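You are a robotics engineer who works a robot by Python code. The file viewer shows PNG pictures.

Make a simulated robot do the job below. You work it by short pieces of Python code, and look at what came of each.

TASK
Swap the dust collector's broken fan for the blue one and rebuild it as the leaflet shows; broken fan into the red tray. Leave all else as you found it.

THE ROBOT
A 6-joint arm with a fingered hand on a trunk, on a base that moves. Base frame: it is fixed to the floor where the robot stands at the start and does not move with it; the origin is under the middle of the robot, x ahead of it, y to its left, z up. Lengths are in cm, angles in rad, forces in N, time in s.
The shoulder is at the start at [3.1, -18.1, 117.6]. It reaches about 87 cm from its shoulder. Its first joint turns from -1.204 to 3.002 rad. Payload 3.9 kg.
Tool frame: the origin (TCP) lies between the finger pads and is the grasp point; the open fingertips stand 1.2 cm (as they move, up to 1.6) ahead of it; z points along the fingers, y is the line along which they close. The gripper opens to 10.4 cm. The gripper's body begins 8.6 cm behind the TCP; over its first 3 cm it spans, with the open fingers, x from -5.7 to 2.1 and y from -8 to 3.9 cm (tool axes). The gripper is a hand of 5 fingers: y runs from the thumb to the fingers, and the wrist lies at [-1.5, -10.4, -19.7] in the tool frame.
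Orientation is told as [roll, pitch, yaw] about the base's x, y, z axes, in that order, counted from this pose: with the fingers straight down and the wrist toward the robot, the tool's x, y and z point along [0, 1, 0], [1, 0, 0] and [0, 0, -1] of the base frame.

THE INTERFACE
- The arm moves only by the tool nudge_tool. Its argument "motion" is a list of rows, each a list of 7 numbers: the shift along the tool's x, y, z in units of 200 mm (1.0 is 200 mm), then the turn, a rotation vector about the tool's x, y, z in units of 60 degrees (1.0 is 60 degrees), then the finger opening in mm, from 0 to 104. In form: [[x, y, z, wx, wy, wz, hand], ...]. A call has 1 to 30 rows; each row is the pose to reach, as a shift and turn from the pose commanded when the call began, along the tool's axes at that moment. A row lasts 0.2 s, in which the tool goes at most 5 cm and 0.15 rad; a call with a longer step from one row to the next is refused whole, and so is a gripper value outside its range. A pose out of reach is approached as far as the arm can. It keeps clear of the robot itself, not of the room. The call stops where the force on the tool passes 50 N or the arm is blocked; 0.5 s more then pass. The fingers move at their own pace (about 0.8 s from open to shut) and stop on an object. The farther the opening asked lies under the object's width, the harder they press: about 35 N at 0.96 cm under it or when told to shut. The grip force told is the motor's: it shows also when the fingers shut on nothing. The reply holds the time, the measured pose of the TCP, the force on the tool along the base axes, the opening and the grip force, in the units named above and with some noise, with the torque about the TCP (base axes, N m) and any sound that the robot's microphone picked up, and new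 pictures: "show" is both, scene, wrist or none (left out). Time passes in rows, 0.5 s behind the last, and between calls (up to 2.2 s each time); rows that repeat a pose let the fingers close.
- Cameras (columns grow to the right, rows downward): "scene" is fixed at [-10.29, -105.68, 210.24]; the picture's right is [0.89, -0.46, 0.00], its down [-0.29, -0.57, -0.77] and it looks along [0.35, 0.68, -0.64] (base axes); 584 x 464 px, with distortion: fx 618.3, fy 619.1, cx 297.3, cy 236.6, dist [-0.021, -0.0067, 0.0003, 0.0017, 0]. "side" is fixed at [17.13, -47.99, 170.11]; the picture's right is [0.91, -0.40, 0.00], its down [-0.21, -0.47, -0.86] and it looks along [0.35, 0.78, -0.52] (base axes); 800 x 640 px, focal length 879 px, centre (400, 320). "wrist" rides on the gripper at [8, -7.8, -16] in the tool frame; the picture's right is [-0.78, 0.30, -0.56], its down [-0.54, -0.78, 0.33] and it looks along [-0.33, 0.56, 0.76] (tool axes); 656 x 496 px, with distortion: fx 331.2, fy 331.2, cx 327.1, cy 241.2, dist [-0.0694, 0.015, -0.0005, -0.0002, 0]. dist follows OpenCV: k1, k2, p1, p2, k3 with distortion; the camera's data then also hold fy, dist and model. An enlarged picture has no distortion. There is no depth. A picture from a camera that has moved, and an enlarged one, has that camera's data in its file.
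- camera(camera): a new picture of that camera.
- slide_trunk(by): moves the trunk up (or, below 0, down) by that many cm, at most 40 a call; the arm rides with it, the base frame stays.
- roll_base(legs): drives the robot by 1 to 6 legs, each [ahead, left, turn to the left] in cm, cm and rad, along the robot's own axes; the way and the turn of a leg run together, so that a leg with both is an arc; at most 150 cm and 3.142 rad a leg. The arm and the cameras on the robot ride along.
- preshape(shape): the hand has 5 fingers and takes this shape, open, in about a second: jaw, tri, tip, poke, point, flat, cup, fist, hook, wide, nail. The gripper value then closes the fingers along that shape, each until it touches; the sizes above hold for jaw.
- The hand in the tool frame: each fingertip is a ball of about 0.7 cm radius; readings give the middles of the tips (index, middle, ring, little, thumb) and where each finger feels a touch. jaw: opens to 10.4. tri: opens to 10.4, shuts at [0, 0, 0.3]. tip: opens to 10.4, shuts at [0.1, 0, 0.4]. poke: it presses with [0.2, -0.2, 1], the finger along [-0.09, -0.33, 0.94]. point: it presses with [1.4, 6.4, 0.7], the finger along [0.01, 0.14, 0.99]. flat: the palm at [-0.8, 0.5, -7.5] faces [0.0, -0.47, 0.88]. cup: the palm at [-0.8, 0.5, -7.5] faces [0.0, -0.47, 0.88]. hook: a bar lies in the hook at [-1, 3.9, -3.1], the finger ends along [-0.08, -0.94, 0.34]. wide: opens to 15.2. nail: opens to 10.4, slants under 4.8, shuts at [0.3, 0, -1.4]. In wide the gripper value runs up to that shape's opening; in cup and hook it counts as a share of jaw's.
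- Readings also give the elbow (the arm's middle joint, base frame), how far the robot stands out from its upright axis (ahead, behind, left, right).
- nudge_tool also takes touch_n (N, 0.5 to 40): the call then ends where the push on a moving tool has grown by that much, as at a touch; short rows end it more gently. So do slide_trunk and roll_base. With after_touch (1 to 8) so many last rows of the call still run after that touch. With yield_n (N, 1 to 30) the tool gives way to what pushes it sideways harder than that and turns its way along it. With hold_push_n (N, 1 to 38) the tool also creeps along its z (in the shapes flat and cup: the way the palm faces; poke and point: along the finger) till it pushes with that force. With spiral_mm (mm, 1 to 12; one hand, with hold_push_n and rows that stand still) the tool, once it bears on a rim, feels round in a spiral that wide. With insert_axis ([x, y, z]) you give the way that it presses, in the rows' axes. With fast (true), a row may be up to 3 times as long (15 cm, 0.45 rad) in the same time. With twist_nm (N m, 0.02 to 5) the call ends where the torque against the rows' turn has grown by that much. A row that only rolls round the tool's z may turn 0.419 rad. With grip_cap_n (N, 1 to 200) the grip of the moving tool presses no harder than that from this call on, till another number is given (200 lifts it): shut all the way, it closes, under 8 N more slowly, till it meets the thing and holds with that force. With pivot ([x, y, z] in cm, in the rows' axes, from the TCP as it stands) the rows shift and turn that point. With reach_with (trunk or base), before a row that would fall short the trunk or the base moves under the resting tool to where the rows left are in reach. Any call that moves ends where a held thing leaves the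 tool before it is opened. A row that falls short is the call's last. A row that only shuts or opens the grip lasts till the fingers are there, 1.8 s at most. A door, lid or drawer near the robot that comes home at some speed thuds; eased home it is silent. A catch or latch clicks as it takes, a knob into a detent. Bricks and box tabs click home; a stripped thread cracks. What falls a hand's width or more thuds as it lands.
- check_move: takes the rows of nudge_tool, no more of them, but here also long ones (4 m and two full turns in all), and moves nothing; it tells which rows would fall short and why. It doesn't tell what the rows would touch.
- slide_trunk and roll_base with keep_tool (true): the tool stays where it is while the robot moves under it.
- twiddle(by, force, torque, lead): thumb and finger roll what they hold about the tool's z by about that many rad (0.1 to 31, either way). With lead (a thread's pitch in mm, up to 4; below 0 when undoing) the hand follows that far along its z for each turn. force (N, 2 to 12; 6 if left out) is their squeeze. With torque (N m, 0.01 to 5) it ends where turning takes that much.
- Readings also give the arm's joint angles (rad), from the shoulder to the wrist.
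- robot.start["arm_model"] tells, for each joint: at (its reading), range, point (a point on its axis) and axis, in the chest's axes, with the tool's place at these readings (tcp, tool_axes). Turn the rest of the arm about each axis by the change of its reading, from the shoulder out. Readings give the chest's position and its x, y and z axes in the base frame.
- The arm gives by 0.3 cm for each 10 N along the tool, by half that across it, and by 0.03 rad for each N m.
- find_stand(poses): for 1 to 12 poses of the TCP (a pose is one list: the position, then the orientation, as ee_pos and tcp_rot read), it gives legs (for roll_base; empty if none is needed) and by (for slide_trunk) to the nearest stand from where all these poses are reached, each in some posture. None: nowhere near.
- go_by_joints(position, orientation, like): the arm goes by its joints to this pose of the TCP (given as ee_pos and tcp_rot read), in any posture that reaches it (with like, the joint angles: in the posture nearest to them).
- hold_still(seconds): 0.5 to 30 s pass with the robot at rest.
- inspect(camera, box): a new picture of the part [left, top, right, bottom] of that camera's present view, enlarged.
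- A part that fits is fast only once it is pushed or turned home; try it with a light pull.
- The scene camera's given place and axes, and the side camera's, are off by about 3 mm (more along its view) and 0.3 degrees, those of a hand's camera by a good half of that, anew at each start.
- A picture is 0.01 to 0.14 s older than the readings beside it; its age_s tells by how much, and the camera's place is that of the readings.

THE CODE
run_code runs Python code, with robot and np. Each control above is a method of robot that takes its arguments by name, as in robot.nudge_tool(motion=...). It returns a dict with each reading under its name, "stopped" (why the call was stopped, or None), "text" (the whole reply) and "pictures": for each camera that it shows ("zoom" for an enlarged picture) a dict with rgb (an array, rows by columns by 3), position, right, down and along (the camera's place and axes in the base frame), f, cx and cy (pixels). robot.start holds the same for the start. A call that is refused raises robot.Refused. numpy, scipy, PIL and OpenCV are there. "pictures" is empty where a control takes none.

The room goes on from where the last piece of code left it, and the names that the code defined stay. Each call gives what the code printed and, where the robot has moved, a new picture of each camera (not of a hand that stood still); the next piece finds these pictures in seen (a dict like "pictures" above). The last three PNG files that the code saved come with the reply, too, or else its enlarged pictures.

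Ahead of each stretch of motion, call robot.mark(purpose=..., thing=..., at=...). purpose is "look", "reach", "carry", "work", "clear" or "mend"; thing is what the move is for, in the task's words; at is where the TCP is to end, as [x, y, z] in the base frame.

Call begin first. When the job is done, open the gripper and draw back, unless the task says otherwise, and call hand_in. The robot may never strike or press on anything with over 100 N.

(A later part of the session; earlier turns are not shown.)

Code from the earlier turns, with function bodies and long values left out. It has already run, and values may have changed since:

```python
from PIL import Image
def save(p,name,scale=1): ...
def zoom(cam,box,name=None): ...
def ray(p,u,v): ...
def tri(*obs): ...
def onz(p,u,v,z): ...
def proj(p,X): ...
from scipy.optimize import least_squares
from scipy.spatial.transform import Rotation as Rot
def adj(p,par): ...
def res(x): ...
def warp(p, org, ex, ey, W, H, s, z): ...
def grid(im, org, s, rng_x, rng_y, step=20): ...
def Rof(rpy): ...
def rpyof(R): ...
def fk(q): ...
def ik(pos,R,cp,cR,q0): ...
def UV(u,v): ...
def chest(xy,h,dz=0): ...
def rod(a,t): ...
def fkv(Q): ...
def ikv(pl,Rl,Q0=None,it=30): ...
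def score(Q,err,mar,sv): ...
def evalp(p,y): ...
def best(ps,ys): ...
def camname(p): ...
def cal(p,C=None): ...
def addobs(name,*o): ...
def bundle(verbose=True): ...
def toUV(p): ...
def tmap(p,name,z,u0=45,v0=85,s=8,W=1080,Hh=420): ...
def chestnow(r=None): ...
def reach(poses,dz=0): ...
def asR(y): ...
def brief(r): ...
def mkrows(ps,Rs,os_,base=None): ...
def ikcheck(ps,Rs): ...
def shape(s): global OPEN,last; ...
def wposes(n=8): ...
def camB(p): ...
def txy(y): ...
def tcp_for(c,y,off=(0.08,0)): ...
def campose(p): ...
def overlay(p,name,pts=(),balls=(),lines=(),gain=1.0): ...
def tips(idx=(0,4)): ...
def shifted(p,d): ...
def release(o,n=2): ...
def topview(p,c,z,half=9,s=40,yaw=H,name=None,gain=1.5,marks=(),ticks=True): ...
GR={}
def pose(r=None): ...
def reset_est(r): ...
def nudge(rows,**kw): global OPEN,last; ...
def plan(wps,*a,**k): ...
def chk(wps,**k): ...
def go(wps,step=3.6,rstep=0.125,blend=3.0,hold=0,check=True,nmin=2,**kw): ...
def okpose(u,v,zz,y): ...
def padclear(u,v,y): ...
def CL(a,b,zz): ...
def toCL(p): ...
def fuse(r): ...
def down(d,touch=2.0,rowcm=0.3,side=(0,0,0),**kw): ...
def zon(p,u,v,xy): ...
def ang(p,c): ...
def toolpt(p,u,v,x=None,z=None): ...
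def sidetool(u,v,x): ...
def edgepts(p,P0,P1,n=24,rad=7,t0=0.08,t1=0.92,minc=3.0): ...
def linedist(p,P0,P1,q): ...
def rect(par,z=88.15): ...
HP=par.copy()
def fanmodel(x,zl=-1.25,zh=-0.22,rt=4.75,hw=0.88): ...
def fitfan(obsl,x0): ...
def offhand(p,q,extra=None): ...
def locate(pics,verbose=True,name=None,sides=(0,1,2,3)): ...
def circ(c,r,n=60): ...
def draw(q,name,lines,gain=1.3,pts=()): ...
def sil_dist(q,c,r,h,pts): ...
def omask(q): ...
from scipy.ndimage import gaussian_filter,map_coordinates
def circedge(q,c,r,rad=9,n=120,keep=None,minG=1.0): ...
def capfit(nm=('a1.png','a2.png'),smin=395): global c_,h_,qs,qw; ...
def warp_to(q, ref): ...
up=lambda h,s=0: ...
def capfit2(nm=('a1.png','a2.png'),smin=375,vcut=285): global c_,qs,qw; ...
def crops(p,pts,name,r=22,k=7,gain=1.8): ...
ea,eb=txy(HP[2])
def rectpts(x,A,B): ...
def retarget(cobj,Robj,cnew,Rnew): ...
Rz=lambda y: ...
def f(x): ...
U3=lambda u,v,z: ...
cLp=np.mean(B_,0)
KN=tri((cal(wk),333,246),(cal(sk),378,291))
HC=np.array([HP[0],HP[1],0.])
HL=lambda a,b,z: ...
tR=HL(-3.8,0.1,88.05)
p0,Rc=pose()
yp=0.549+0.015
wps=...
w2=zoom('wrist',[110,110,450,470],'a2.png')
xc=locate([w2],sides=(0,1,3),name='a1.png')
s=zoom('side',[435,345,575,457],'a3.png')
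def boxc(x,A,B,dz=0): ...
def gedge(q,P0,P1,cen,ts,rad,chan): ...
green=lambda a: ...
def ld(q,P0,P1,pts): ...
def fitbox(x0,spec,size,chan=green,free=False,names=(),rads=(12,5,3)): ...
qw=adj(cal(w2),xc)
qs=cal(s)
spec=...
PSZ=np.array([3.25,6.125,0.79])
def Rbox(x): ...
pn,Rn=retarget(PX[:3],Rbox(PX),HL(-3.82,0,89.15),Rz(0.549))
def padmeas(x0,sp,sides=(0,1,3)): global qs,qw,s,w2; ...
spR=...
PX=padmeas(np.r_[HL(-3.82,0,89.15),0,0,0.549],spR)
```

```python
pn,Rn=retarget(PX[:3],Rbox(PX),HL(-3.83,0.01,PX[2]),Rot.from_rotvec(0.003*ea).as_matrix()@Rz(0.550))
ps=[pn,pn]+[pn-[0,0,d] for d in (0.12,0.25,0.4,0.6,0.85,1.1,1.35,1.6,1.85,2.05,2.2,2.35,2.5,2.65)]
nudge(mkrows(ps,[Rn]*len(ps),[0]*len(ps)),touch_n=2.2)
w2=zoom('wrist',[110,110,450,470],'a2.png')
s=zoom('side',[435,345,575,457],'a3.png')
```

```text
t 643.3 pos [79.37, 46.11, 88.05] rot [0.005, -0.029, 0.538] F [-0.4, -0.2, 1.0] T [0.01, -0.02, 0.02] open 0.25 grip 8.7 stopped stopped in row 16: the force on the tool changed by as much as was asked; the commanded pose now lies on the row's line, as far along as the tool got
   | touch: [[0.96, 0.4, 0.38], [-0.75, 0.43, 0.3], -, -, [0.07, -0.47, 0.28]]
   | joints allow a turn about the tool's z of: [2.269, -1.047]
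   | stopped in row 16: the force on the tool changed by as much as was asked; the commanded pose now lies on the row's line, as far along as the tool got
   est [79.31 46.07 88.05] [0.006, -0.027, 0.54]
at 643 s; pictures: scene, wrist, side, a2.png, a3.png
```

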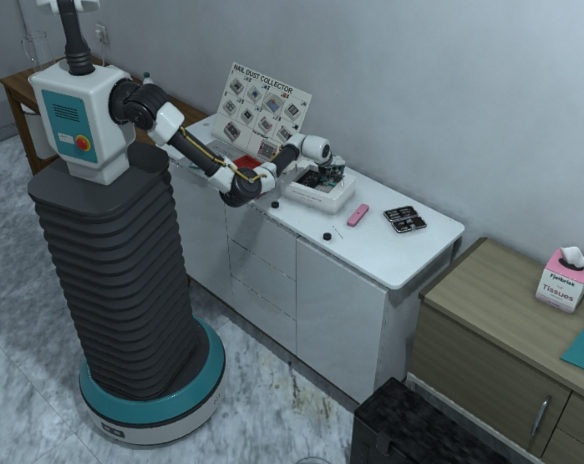

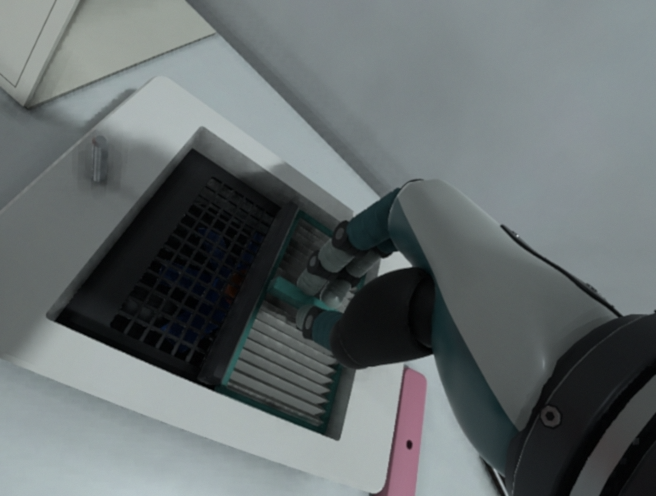

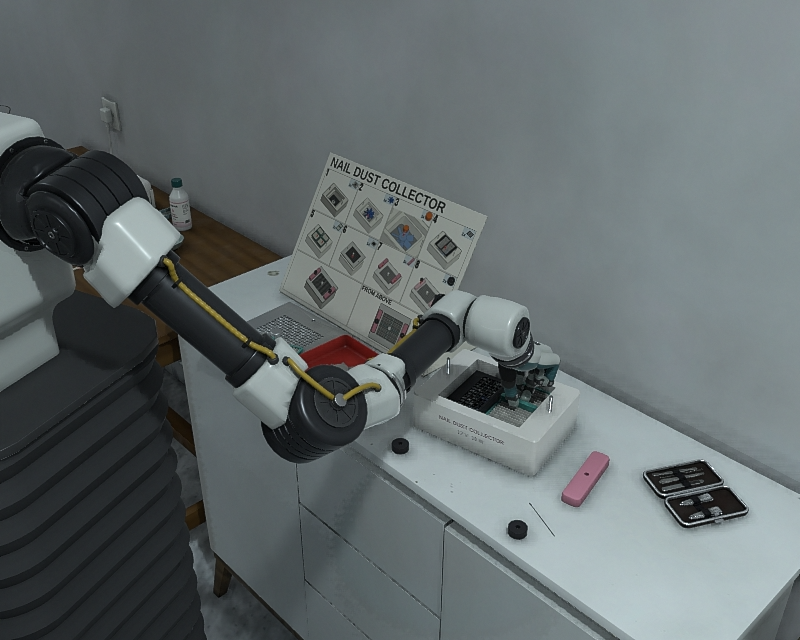

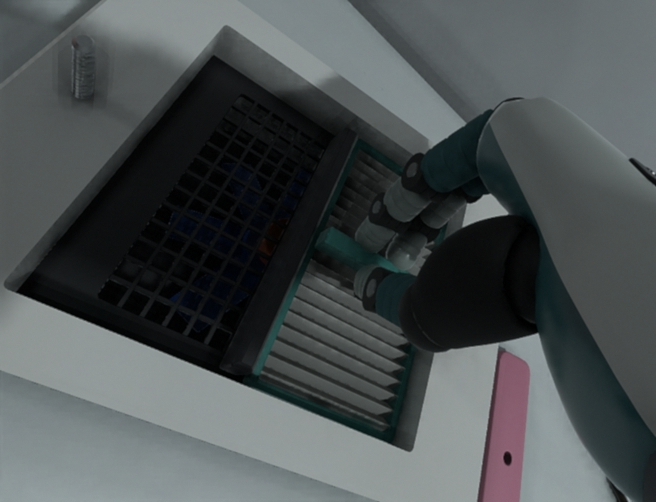

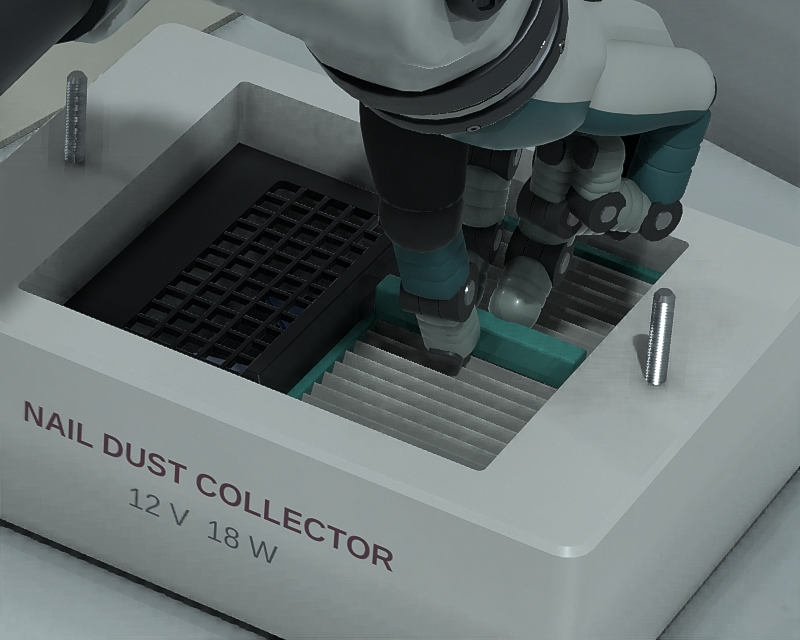

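```python
robot.mark(purpose='clear',thing='green filter pad',at=[79.3,46.1,92.5])
p0,Rc=pose()
nudge(mkrows([p0],[Rc],[23]))
yl=2.315;ax,ay=txy(yl)
gl=np.r_[cLp[:2],0]+0.12*ay+[0.08,0.03,0]
robot.mark(purpose='reach',thing='second green filter pad',at=[float(gl[0]),float(gl[1]),83.5])
wps=[(p0+[0,0,2.8],0.54,23),(HL(-1,-1,93.4),0.6,23),(U3(12,20,93.8),1.0,23),(U3(7,40,90.5),1.95,23),(gl+[0,0,87.5],yl,23),(gl+[0,0,85.2],yl,23)]
print(chk(wps,step=3.8,rstep=0.125,blend=3.0)['text'])
go(wps,step=3.8,rstep=0.125,blend=3.0)
w2=zoom('wrist',[150,150,480,490],'a2.png')
s=zoom('side',[200,280,380,424],'a3.png')
```

```text
t 644.6 pos [79.38, 46.13, 88.02] rot [0.003, -0.029, 0.538] F [-0.5, 0.5, -0.5] T [0.01, -0.02, 0.01] open 2.24 grip 0.1 stopped None
   | mean force: [-0.14, -0.05, 0.16]
   | joints allow a turn about the tool's z of: [2.269, -1.047]
   est [79.31 46.07 88.05] [0.006, -0.027, 0.54]
every row is in reach
fingertips at the last pose, as now bent (base frame): [[47.5, 85.5, 84.7], [48.7, 86.6, 84.7], [51.6, 86.0, 90.9], [52.6, 86.8, 91.5], [50.7, 83.3, 84.8]]
t 648.7 pos [49.16, 84.54, 84.98] rot [0.004, 0.002, 2.314] F [-0.5, -0.4, 0.5] T [-0.03, 0.04, 0.0] open 2.25 grip 0.1 stopped None
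   | joints allow a turn about the tool's z of: [0.0, -0.873]
   est [49.16 84.54 84.99] [0.004, 0.002, 2.314]
at 649 s; pictures: scene, wrist, side, a2.png, a3.png
```

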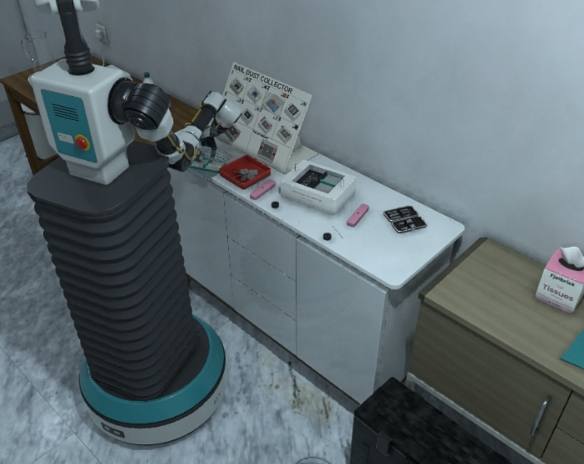

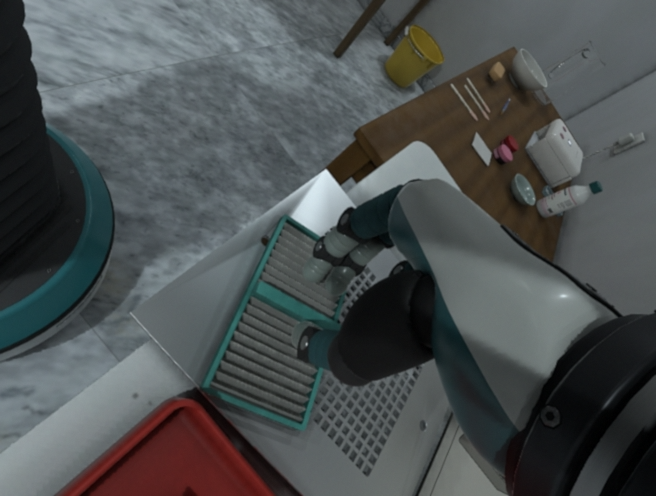

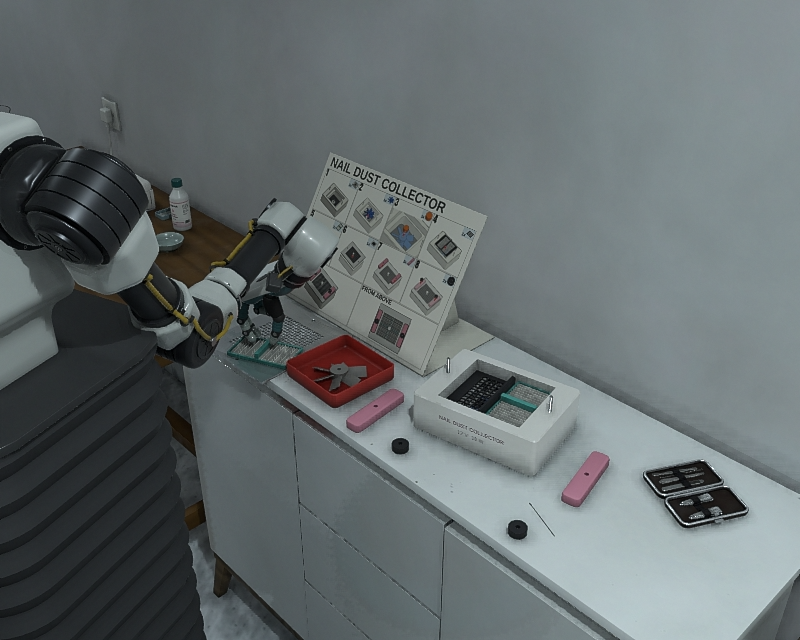

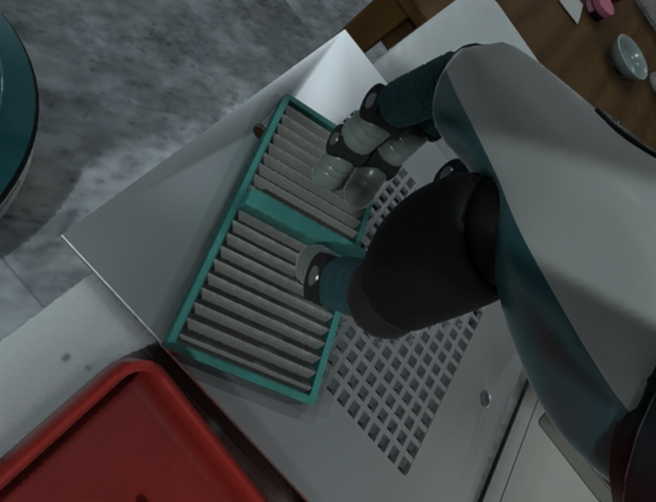

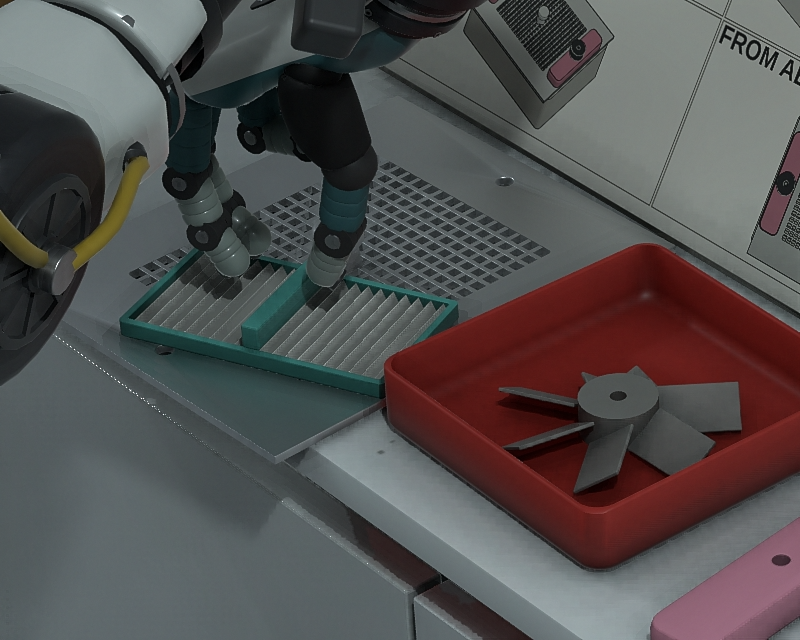

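```python
q=cal(w2)
A_=[onz(q,*uv,82.3) for uv in [(288,94),(170,343),(314,403)]]
c2=(A_[0]+A_[2])/2;pp,Rr=campose(w2);print(c2,Rr.T@(c2-pp),np.arctan2(*(A_[0]-A_[1])[1::-1]))
d=c2+0.12*ay-pp;d[2]=0;d=np.clip(d,-0.25,0.25)*0.8;print(d)
down(pose()[0][2]-83.47,touch=1.5,rowcm=0.25,side=tuple(d))
p0,Rc=pose()
nudge(mkrows([p0]*3,[Rc]*3,[0,0,0]),grip_cap_n=8)
w2=zoom('wrist',[180,200,450,480],'a2.png')
```

```text
[49.15 84.41 82.3 ] [ 0.22 -0.11  2.91] 2.3330532920793754
[-0.14 -0.13  0.  ]
t 650.6 pos [49.27, 84.67, 83.4] rot [0.004, 0.002, 2.314] F [-0.2, -0.3, -0.8] T [0.0, -0.02, -0.02] open 2.25 grip 0.1 stopped None
   | joints allow a turn about the tool's z of: [0.0, -0.873]
   est [49.2  84.59 83.42] [0.004, 0.002, 2.314]
t 652.5 pos [49.26, 84.67, 83.4] rot [0.004, 0.002, 2.314] F [-1.3, -0.3, 0.0] T [0.01, 0.04, 0.0] open 0.19 grip 7.8 stopped None
   | mean force: [0.05, 0.01, 0.32]
   | touch: [[0.81, 0.19, 0.4], [-0.95, 0.27, 0.41], -, -, [-0.09, -0.48, 0.28]]
   | joints allow a turn about the tool's z of: [0.0, -0.873]
   est [49.2  84.59 83.42] [0.004, 0.002, 2.314]
at 653 s; pictures: scene, wrist, side, a2.png
```

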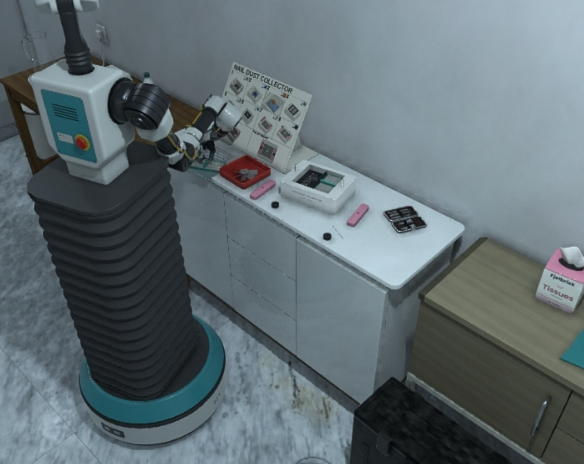

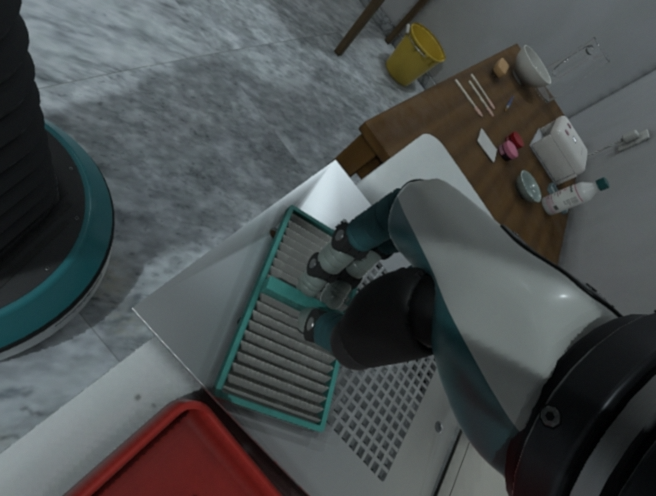

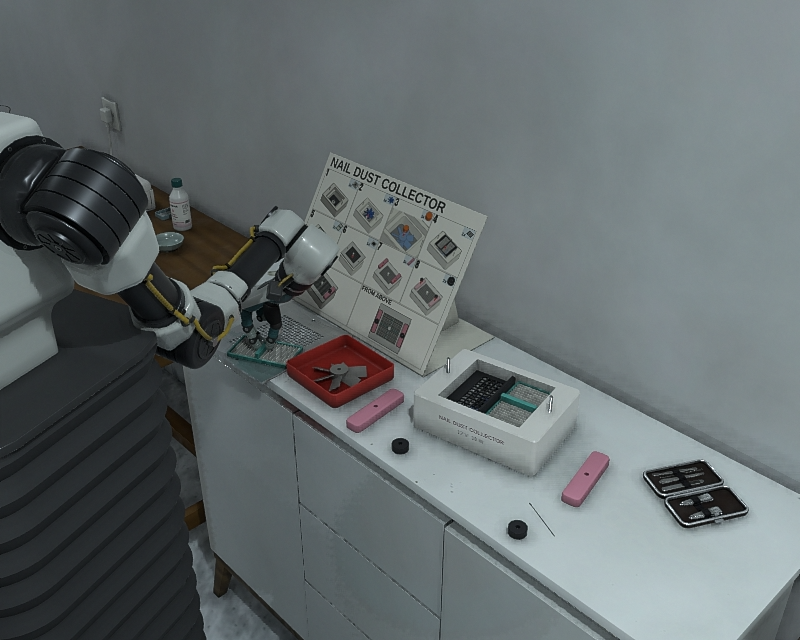

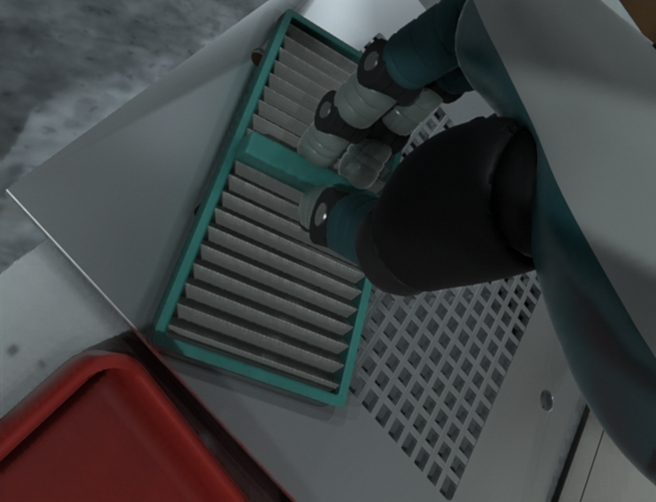

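```python
q=cal(w2);pp,Rr=campose(w2)
A_=[toolpt(w2,*uv,z=1.25) for uv in [(290,9),(155,332),(346,405)]]
ct_=(A_[0]+A_[2])/2;dy=np.arctan2(A_[0][0]-A_[1][0],A_[0][1]-A_[1][1]);print(ct_,dy,np.linalg.norm(A_[0]-A_[1]),np.linalg.norm(A_[2]-A_[1]))
yp=0.549-dy;ax,ay=txy(yp)
hv=HL(3.82,0,90.75)-ct_[0]*ax-ct_[1]*ay
robot.mark(purpose='carry',thing='second green filter pad',at=[float(hv[0]),float(hv[1]),88.05])
p0,Rc=pose()
wps=[(p0+[0,0,3.8],2.31,None),(U3(7,40,91.0),1.95,None),(U3(12,22,94.8),1.05,None),(np.r_[hv[:2],94.8]+0.8*ea-0.8*eb,yp+0.03,None),(np.r_[hv[:2],92.8],[0.0,-0.012,yp],None),(hv,[0.0,-0.015,yp],None)]
go(wps,step=3.3,rstep=0.12,blend=2.5,hold=1)
spL=[('w',1,1,0.05,0.95),('w',2,1,0.05,0.95),('w',3,0,0.03,0.3),('w',0,0,0.55,0.95),('s',1,0,0.62,0.95),('s',2,1,0.05,0.95),('s',3,1,0.05,0.95),('s',0,0,0.05,0.4)]
PX=padmeas(np.r_[HL(3.82,0,89.5),0,0,0.549],spL,sides=(0,1,3))
```

```text
[ 0.24 -0.14  1.25] 0.054049390365499314 11.825060930822824 6.609707459228463
t 656.6 pos [75.47, 52.37, 91.13] rot [0.004, -0.015, 0.49] F [0.3, 0.1, 0.1] T [-0.01, -0.01, -0.01] open 0.17 grip 7.9 stopped None
   | touch: [[0.91, 0.36, 0.39], [-0.89, 0.37, 0.38], -, -, [0.0, -0.56, 0.27]]
   | joints allow a turn about the tool's z of: [2.443, -1.571]
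   est [75.47 52.36 91.11] [0.004, -0.015, 0.491]
corr [-0.1 -0.  -0.9] [ 0.   -0.1   0.02] [[40, 40, 0, 0]] med res 0.1
a,b,z 3.904 -0.031 89.933 tilt [0.0022, -0.0167] yaw 0.5326 size [3.25, 6.125, 0.79] res 0.2 [15, 25, 25, 0, 25, 0, 25, 25]
at 657 s; pictures: scene, wrist, side, a1.png, a2.png
```

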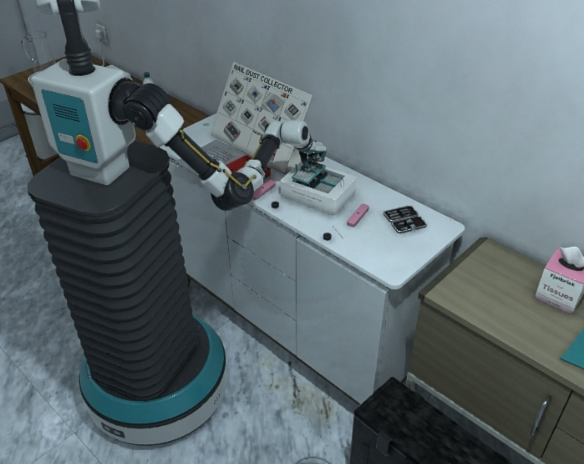

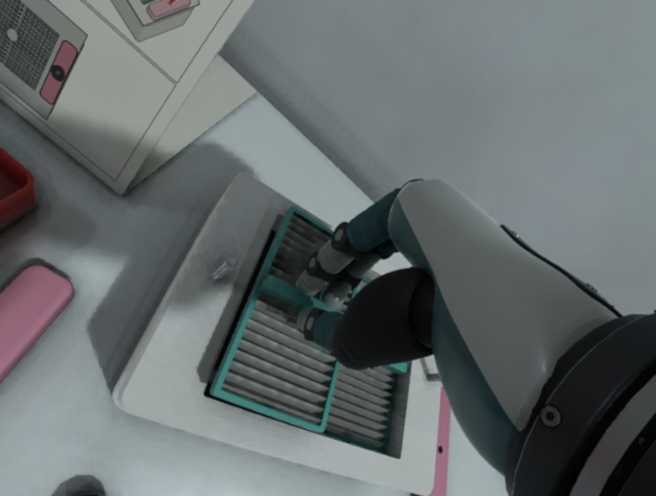

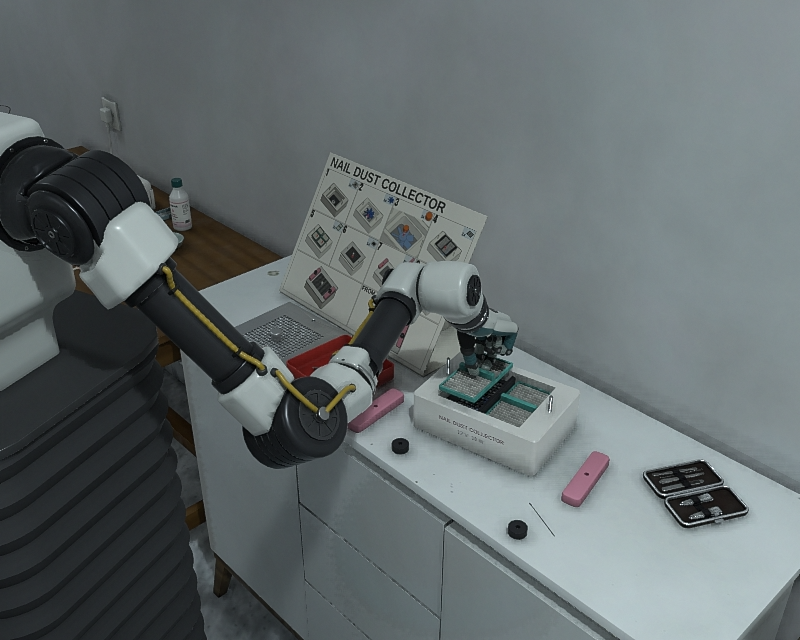

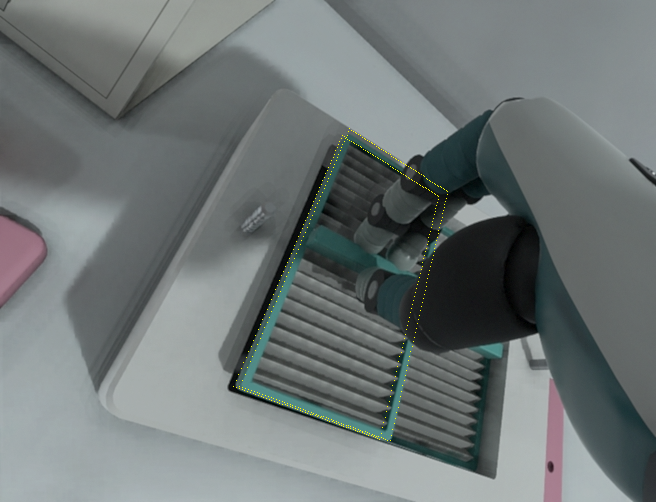

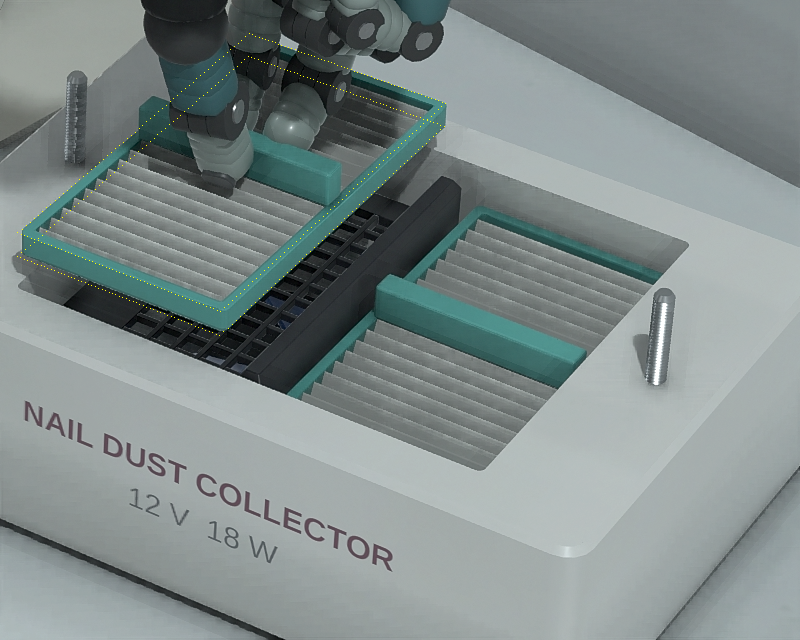

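```python
x0=PX[:6].copy();x0[3]=0.02;x0[2]=89.95
spec=[((qw if c=='w' else qs),*r) for c,*r in spL]
PX=fitbox(x0,spec,PSZ,names=('a1.png','a2.png'),rads=(14,8,4,3))
```

```text
a,b,z 3.862 -0.011 89.993 tilt [0.0151, -0.0105] yaw 0.5421 size [3.239, 6.126, 0.789] res 0.71 [25, 25, 17, 0, 25, 25, 25, 25]
at 657 s; pictures: a1.png, a2.png
```

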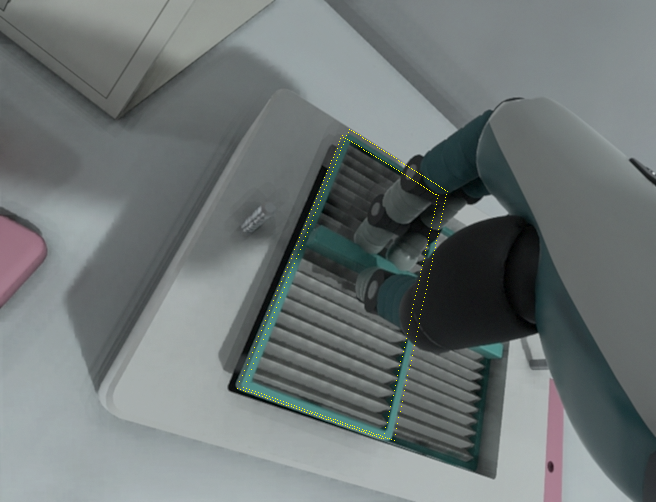

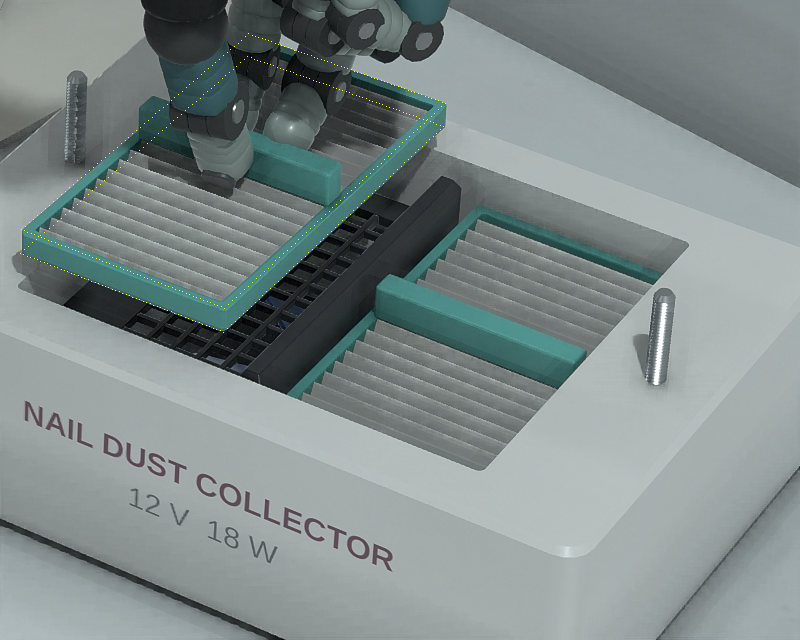

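```python
PX=padmeas(PX[:6],spL,sides=(0,1,2))
```

```text
corr [-0.5 -0.3 -0.8] [-0.05 -0.04  0.27] [[40, 40, 15, 0]] med res 0.11
a,b,z 3.864 -0.015 89.988 tilt [0.0162, -0.016] yaw 0.5409 size [3.245, 6.125, 0.789] res 0.56 [25, 25, 25, 25, 25, 25, 25, 25]
at 657 s; pictures: a1.png, a2.png
```

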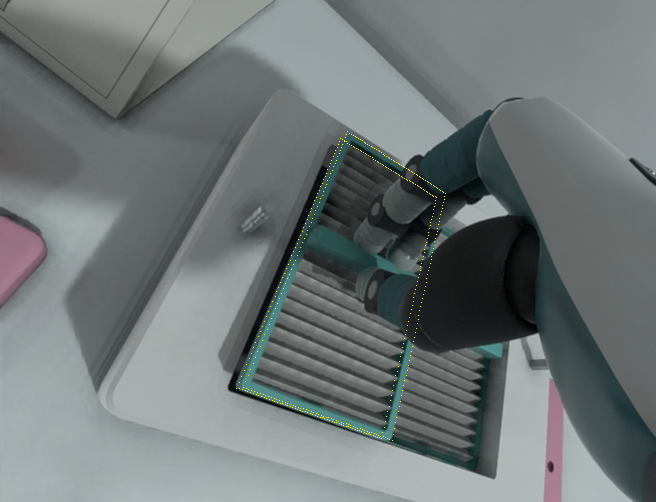

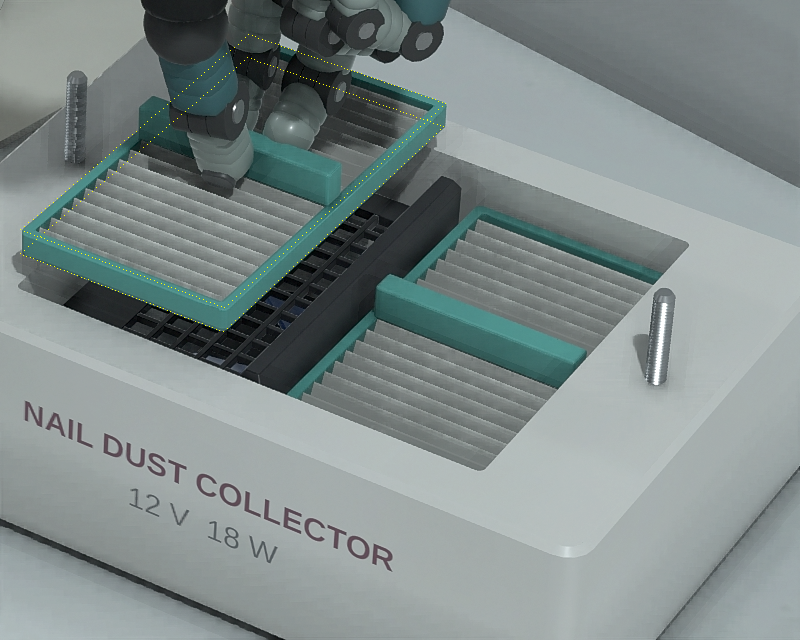

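```python
pn,Rn=retarget(PX[:3],Rbox(PX),HL(3.82,0,89.15),Rz(0.549))
go([(pn,rpyof(Rn),None)],step=0.35,rstep=0.02,hold=1)
PX=padmeas(np.r_[HL(3.82,0,89.15),0,0,0.549],spL,sides=(0,1,2))
```

```text
t 657.8 pos [75.41, 52.25, 90.06] rot [0.015, -0.034, 0.495] F [1.0, 0.1, 0.5] T [0.04, 0.01, -0.02] open 0.17 grip 7.6 stopped None
   | touch: [[0.9, 0.25, 0.43], [-0.89, 0.39, 0.38], -, -, [-0.02, -0.5, 0.33]]
   | joints allow a turn about the tool's z of: [2.443, -1.571]
   est [75.44 52.27 90.12] [0.017, -0.032, 0.496]
corr [ 0.  -0.1 -1.4] [0.05 0.06 0.08] [[35, 40, 17, 0]] med res 0.25
a,b,z 3.72 -0.003 88.969 tilt [-0.0035, -0.0019] yaw 0.5449 size [3.235, 6.123, 0.789] res 0.47 [25, 25, 25, 25, 25, 25, 25, 25]
at 658 s; pictures: scene, wrist, side, a1.png, a2.png
```

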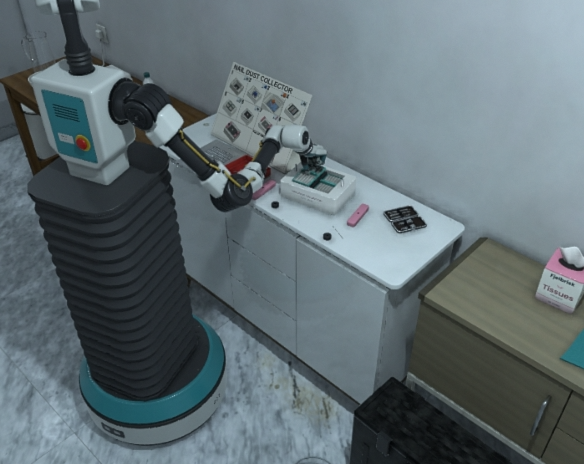

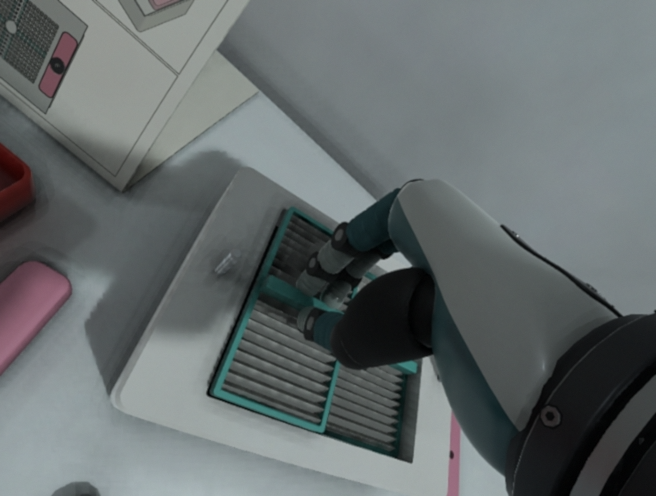

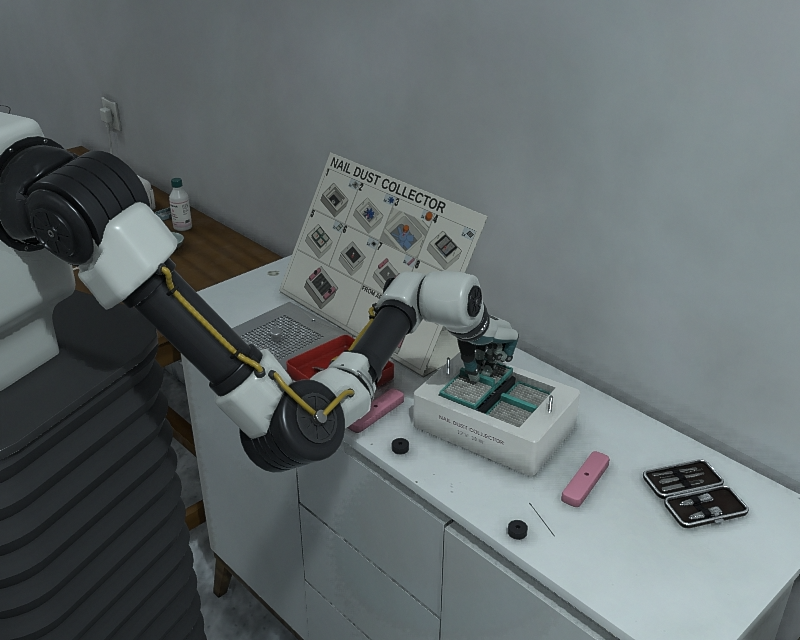

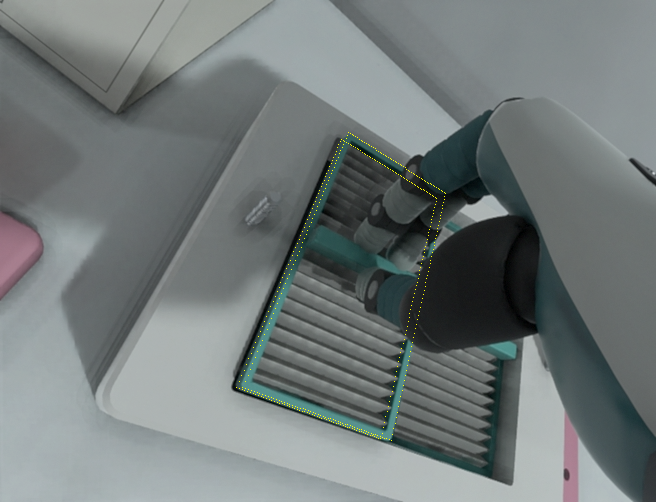

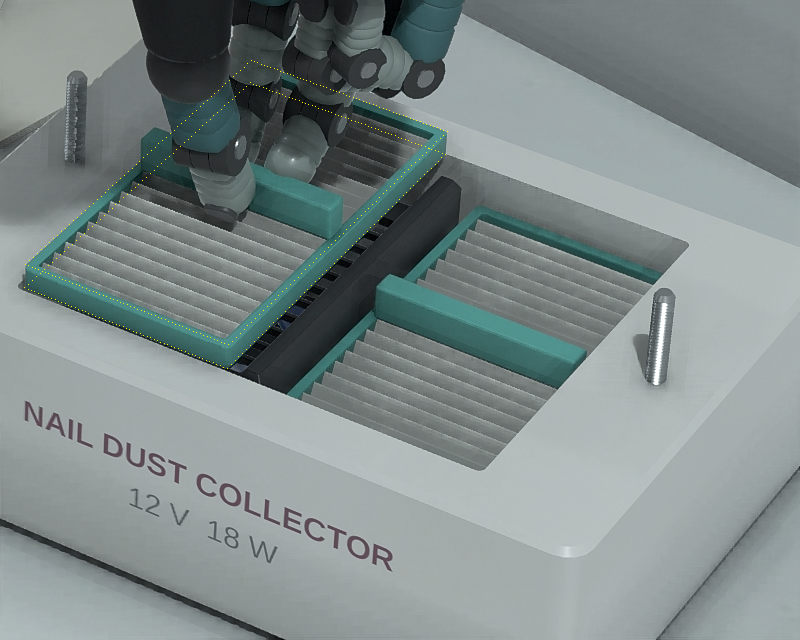

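```python
pn,Rn=retarget(PX[:3],Rz(PX[5]),HL(3.84,0.0,PX[2]),Rz(0.549))
ps=[pn]+[pn-[0,0,d] for d in (0.1,0.25,0.45,0.7,0.95,1.2,1.45,1.7,1.9,2.05,2.2,2.35,2.5)]
nudge(mkrows(ps,[Rn]*len(ps),[0]*len(ps)),touch_n=2.2)
w2=zoom('wrist',[110,110,450,470],'a2.png')
s=zoom('side',[435,345,575,457],'a3.png')
```

```text
t 661.1 pos [75.38, 52.2, 87.96] rot [0.016, -0.034, 0.505] F [0.1, -0.9, -0.5] T [-0.03, 0.0, -0.01] open 0.23 grip 7.8 stopped stopped in row 14: the force on the tool changed by as much as was asked; the commanded pose now lies on the row's line, as far along as the tool got
   | touch: [[0.84, 0.35, 0.42], [-0.87, 0.42, 0.39], -, -, [-0.02, -0.42, 0.35]]
   | joints allow a turn about the tool's z of: [2.443, -1.571]
   | stopped in row 14: the force on the tool changed by as much as was asked; the commanded pose now lies on the row's line, as far along as the tool got
   est [75.38 52.26 87.96] [0.017, -0.033, 0.503]
at 661 s; pictures: scene, wrist, side, a2.png, a3.png
```

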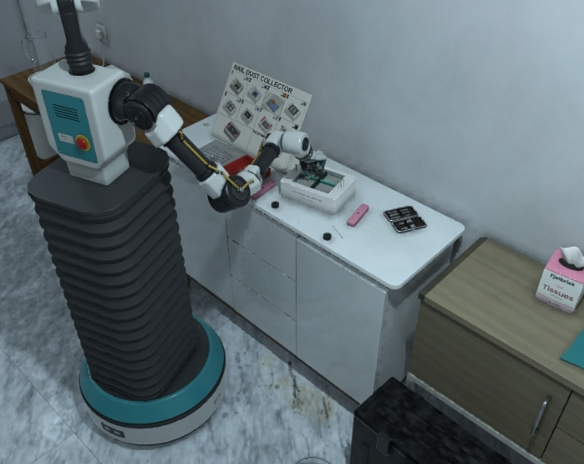

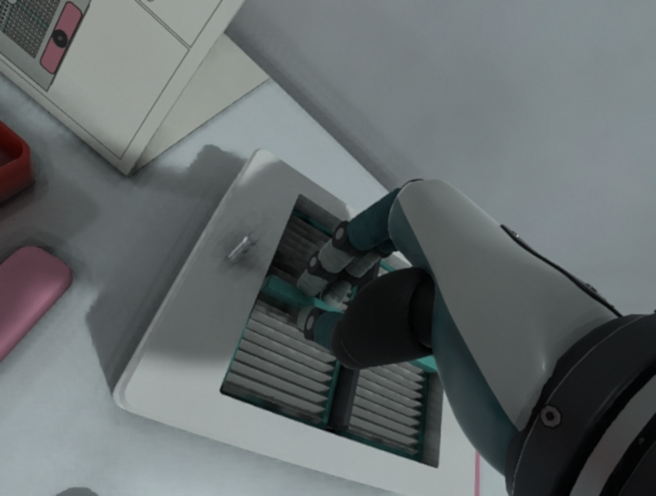

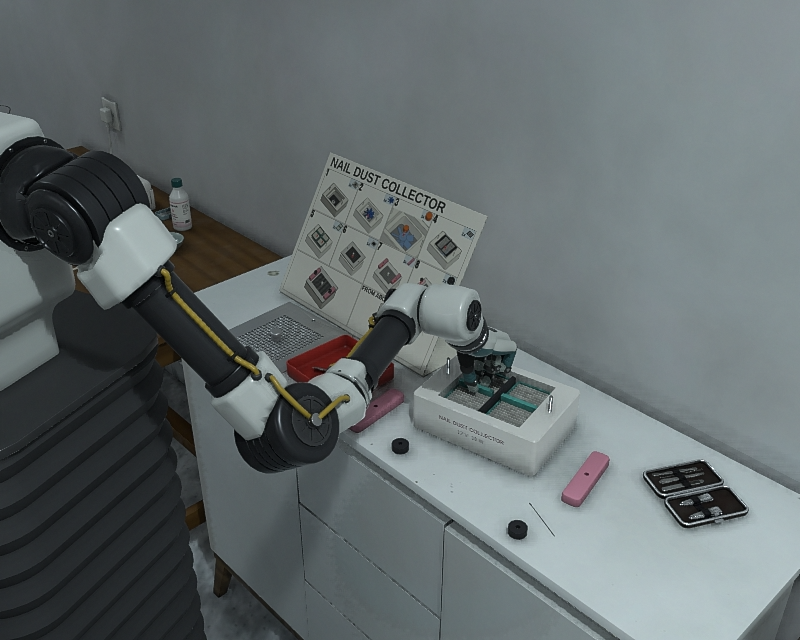

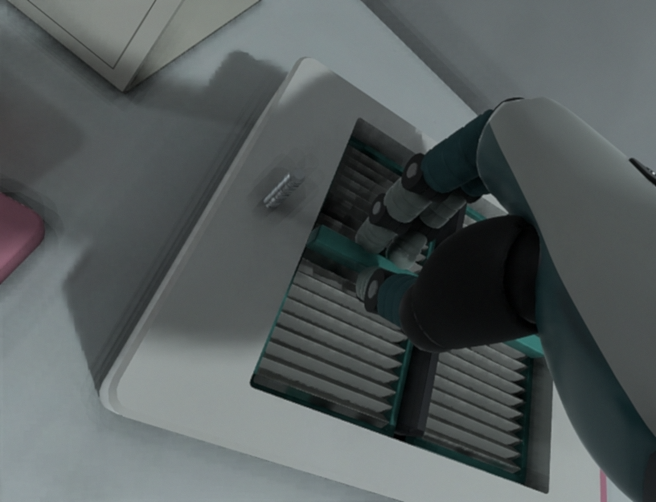

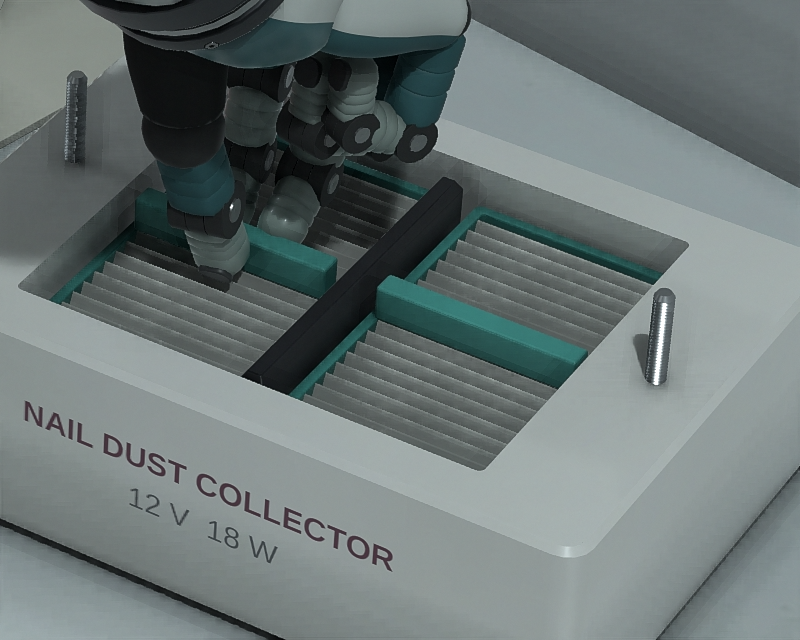

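```python
sg=zoom('side',[200,280,380,424],'a3.png')
topview(sg,KN[0],81.5,half=12,s=35,yaw=1.9,name='a2.png',gain=1.5)
print(GR['grille'][0][0],rpyof(GR['grille'][0][1]))
Image.fromarray(np.asarray(GR['grille'][2]['rgb']).astype(np.uint8)).save('a1.png')
```

```text
[77.36 48.98 89.88] [-0.    0.    0.56]
Traceback (most recent call last):
  File "code156", line 5, in <module>
    Image.fromarray(np.asarray(GR['grille'][2]['rgb']).astype(np.uint8)).save('a1.png')
                               ~~~~~~~~~~~~^^^
IndexError: tuple index out of range
at 661 s; pictures: a3.png, a2.png
```

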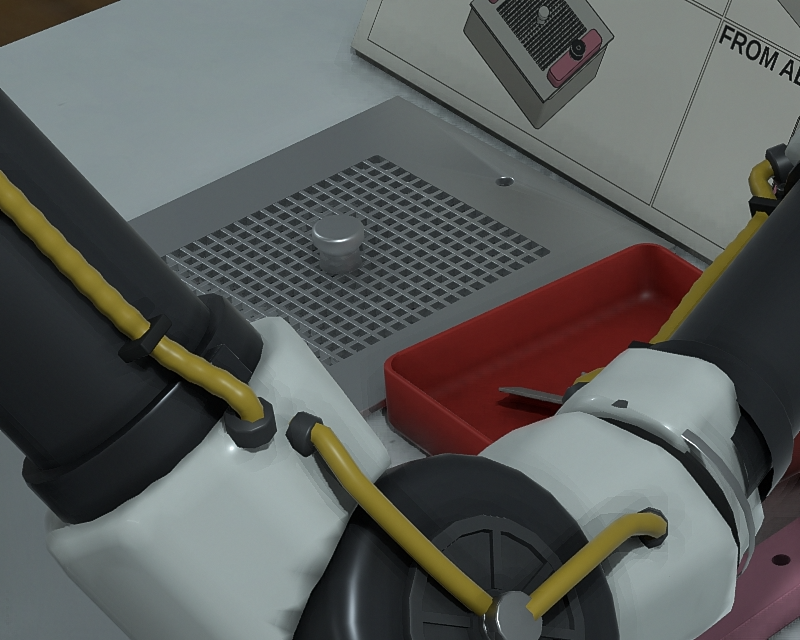

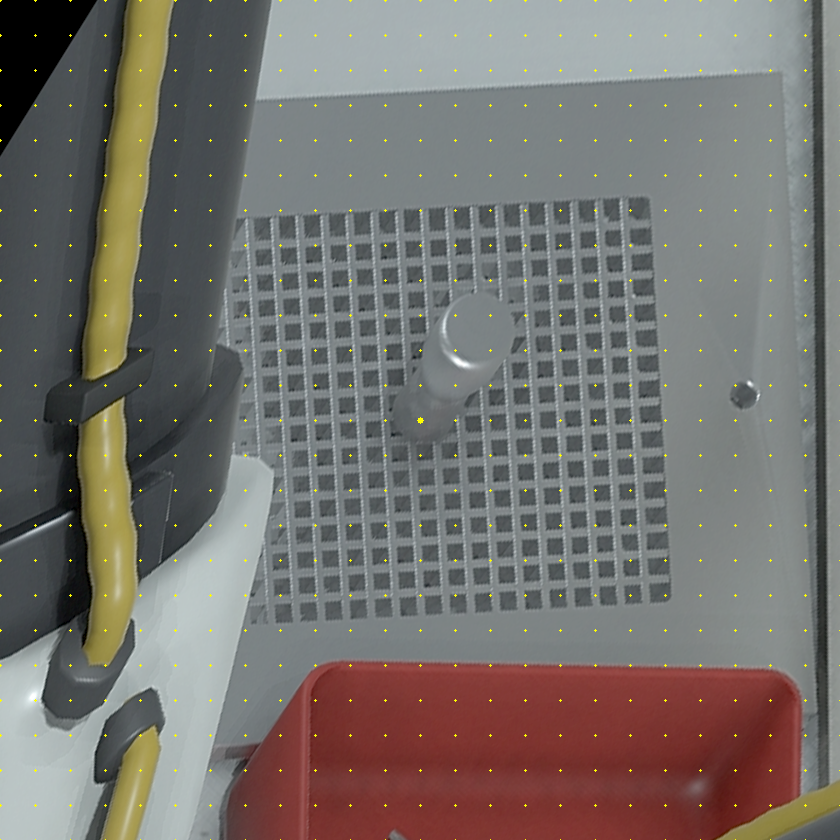

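```python
robot.mark(purpose='clear',thing='second green filter pad',at=[75.4,52.3,92.5])
p0,Rc=pose()
nudge(mkrows([p0],[Rc],[23]))
yg=1.955;ax,ay=txy(yg)
gk=np.r_[KN[0][:2]+[0.03,0.05],0]+0.12*ay
robot.mark(purpose='reach',thing='grille',at=[float(gk[0]),float(gk[1]),82.65])
wps=[(p0+[0,0,2.8],0.51,23),(HL(4,-1,93.6),0.6,26),(U3(12,22,93.8),1.05,32),(U3(9,41,90.5),1.75,38),(gk+[0,0,87.8],yg,38),(gk+[0,0,85.0],yg,38)]
print(chk(wps,step=3.8,rstep=0.125,blend=3.0)['text'])
go(wps,step=3.8,rstep=0.125,blend=3.0)
w2=zoom('wrist',[250,240,390,360],'a2.png')
s=zoom('side',[245,300,315,356],'a3.png')
s1=zoom('side',[435,345,575,457],'a1.png')
```

```text
t 663.3 pos [75.45, 52.3, 87.94] rot [0.017, -0.035, 0.506] F [-0.3, -0.1, 0.6] T [0.02, 0.03, -0.02] open 2.17 grip 0.1 stopped None
   | mean force: [0.04, -0.06, 0.22]
   | touch: [-, -, -, -, [0.37, -2.3, 1.33]]
   | joints allow a turn about the tool's z of: [2.443, -1.396]
   est [75.38 52.26 87.96] [0.017, -0.033, 0.503]
every row is in reach
fingertips at the last pose, as now bent (base frame): [[51.0, 89.7, 84.6], [52.7, 90.3, 84.6], [55.1, 88.6, 90.6], [56.2, 88.9, 91.2], [53.4, 86.5, 84.7]]
t 667.0 pos [52.38, 88.41, 85.09] rot [0.002, 0.001, 1.956] F [0.4, 0.1, -0.2] T [0.03, 0.03, -0.02] open 3.68 grip 0.1 stopped None
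   | joints allow a turn about the tool's z of: [0.0, -0.698]
   est [52.39 88.41 85.08] [0.002, 0.001, 1.956]
at 667 s; pictures: scene, wrist, side, a2.png, a3.png, a1.png
```

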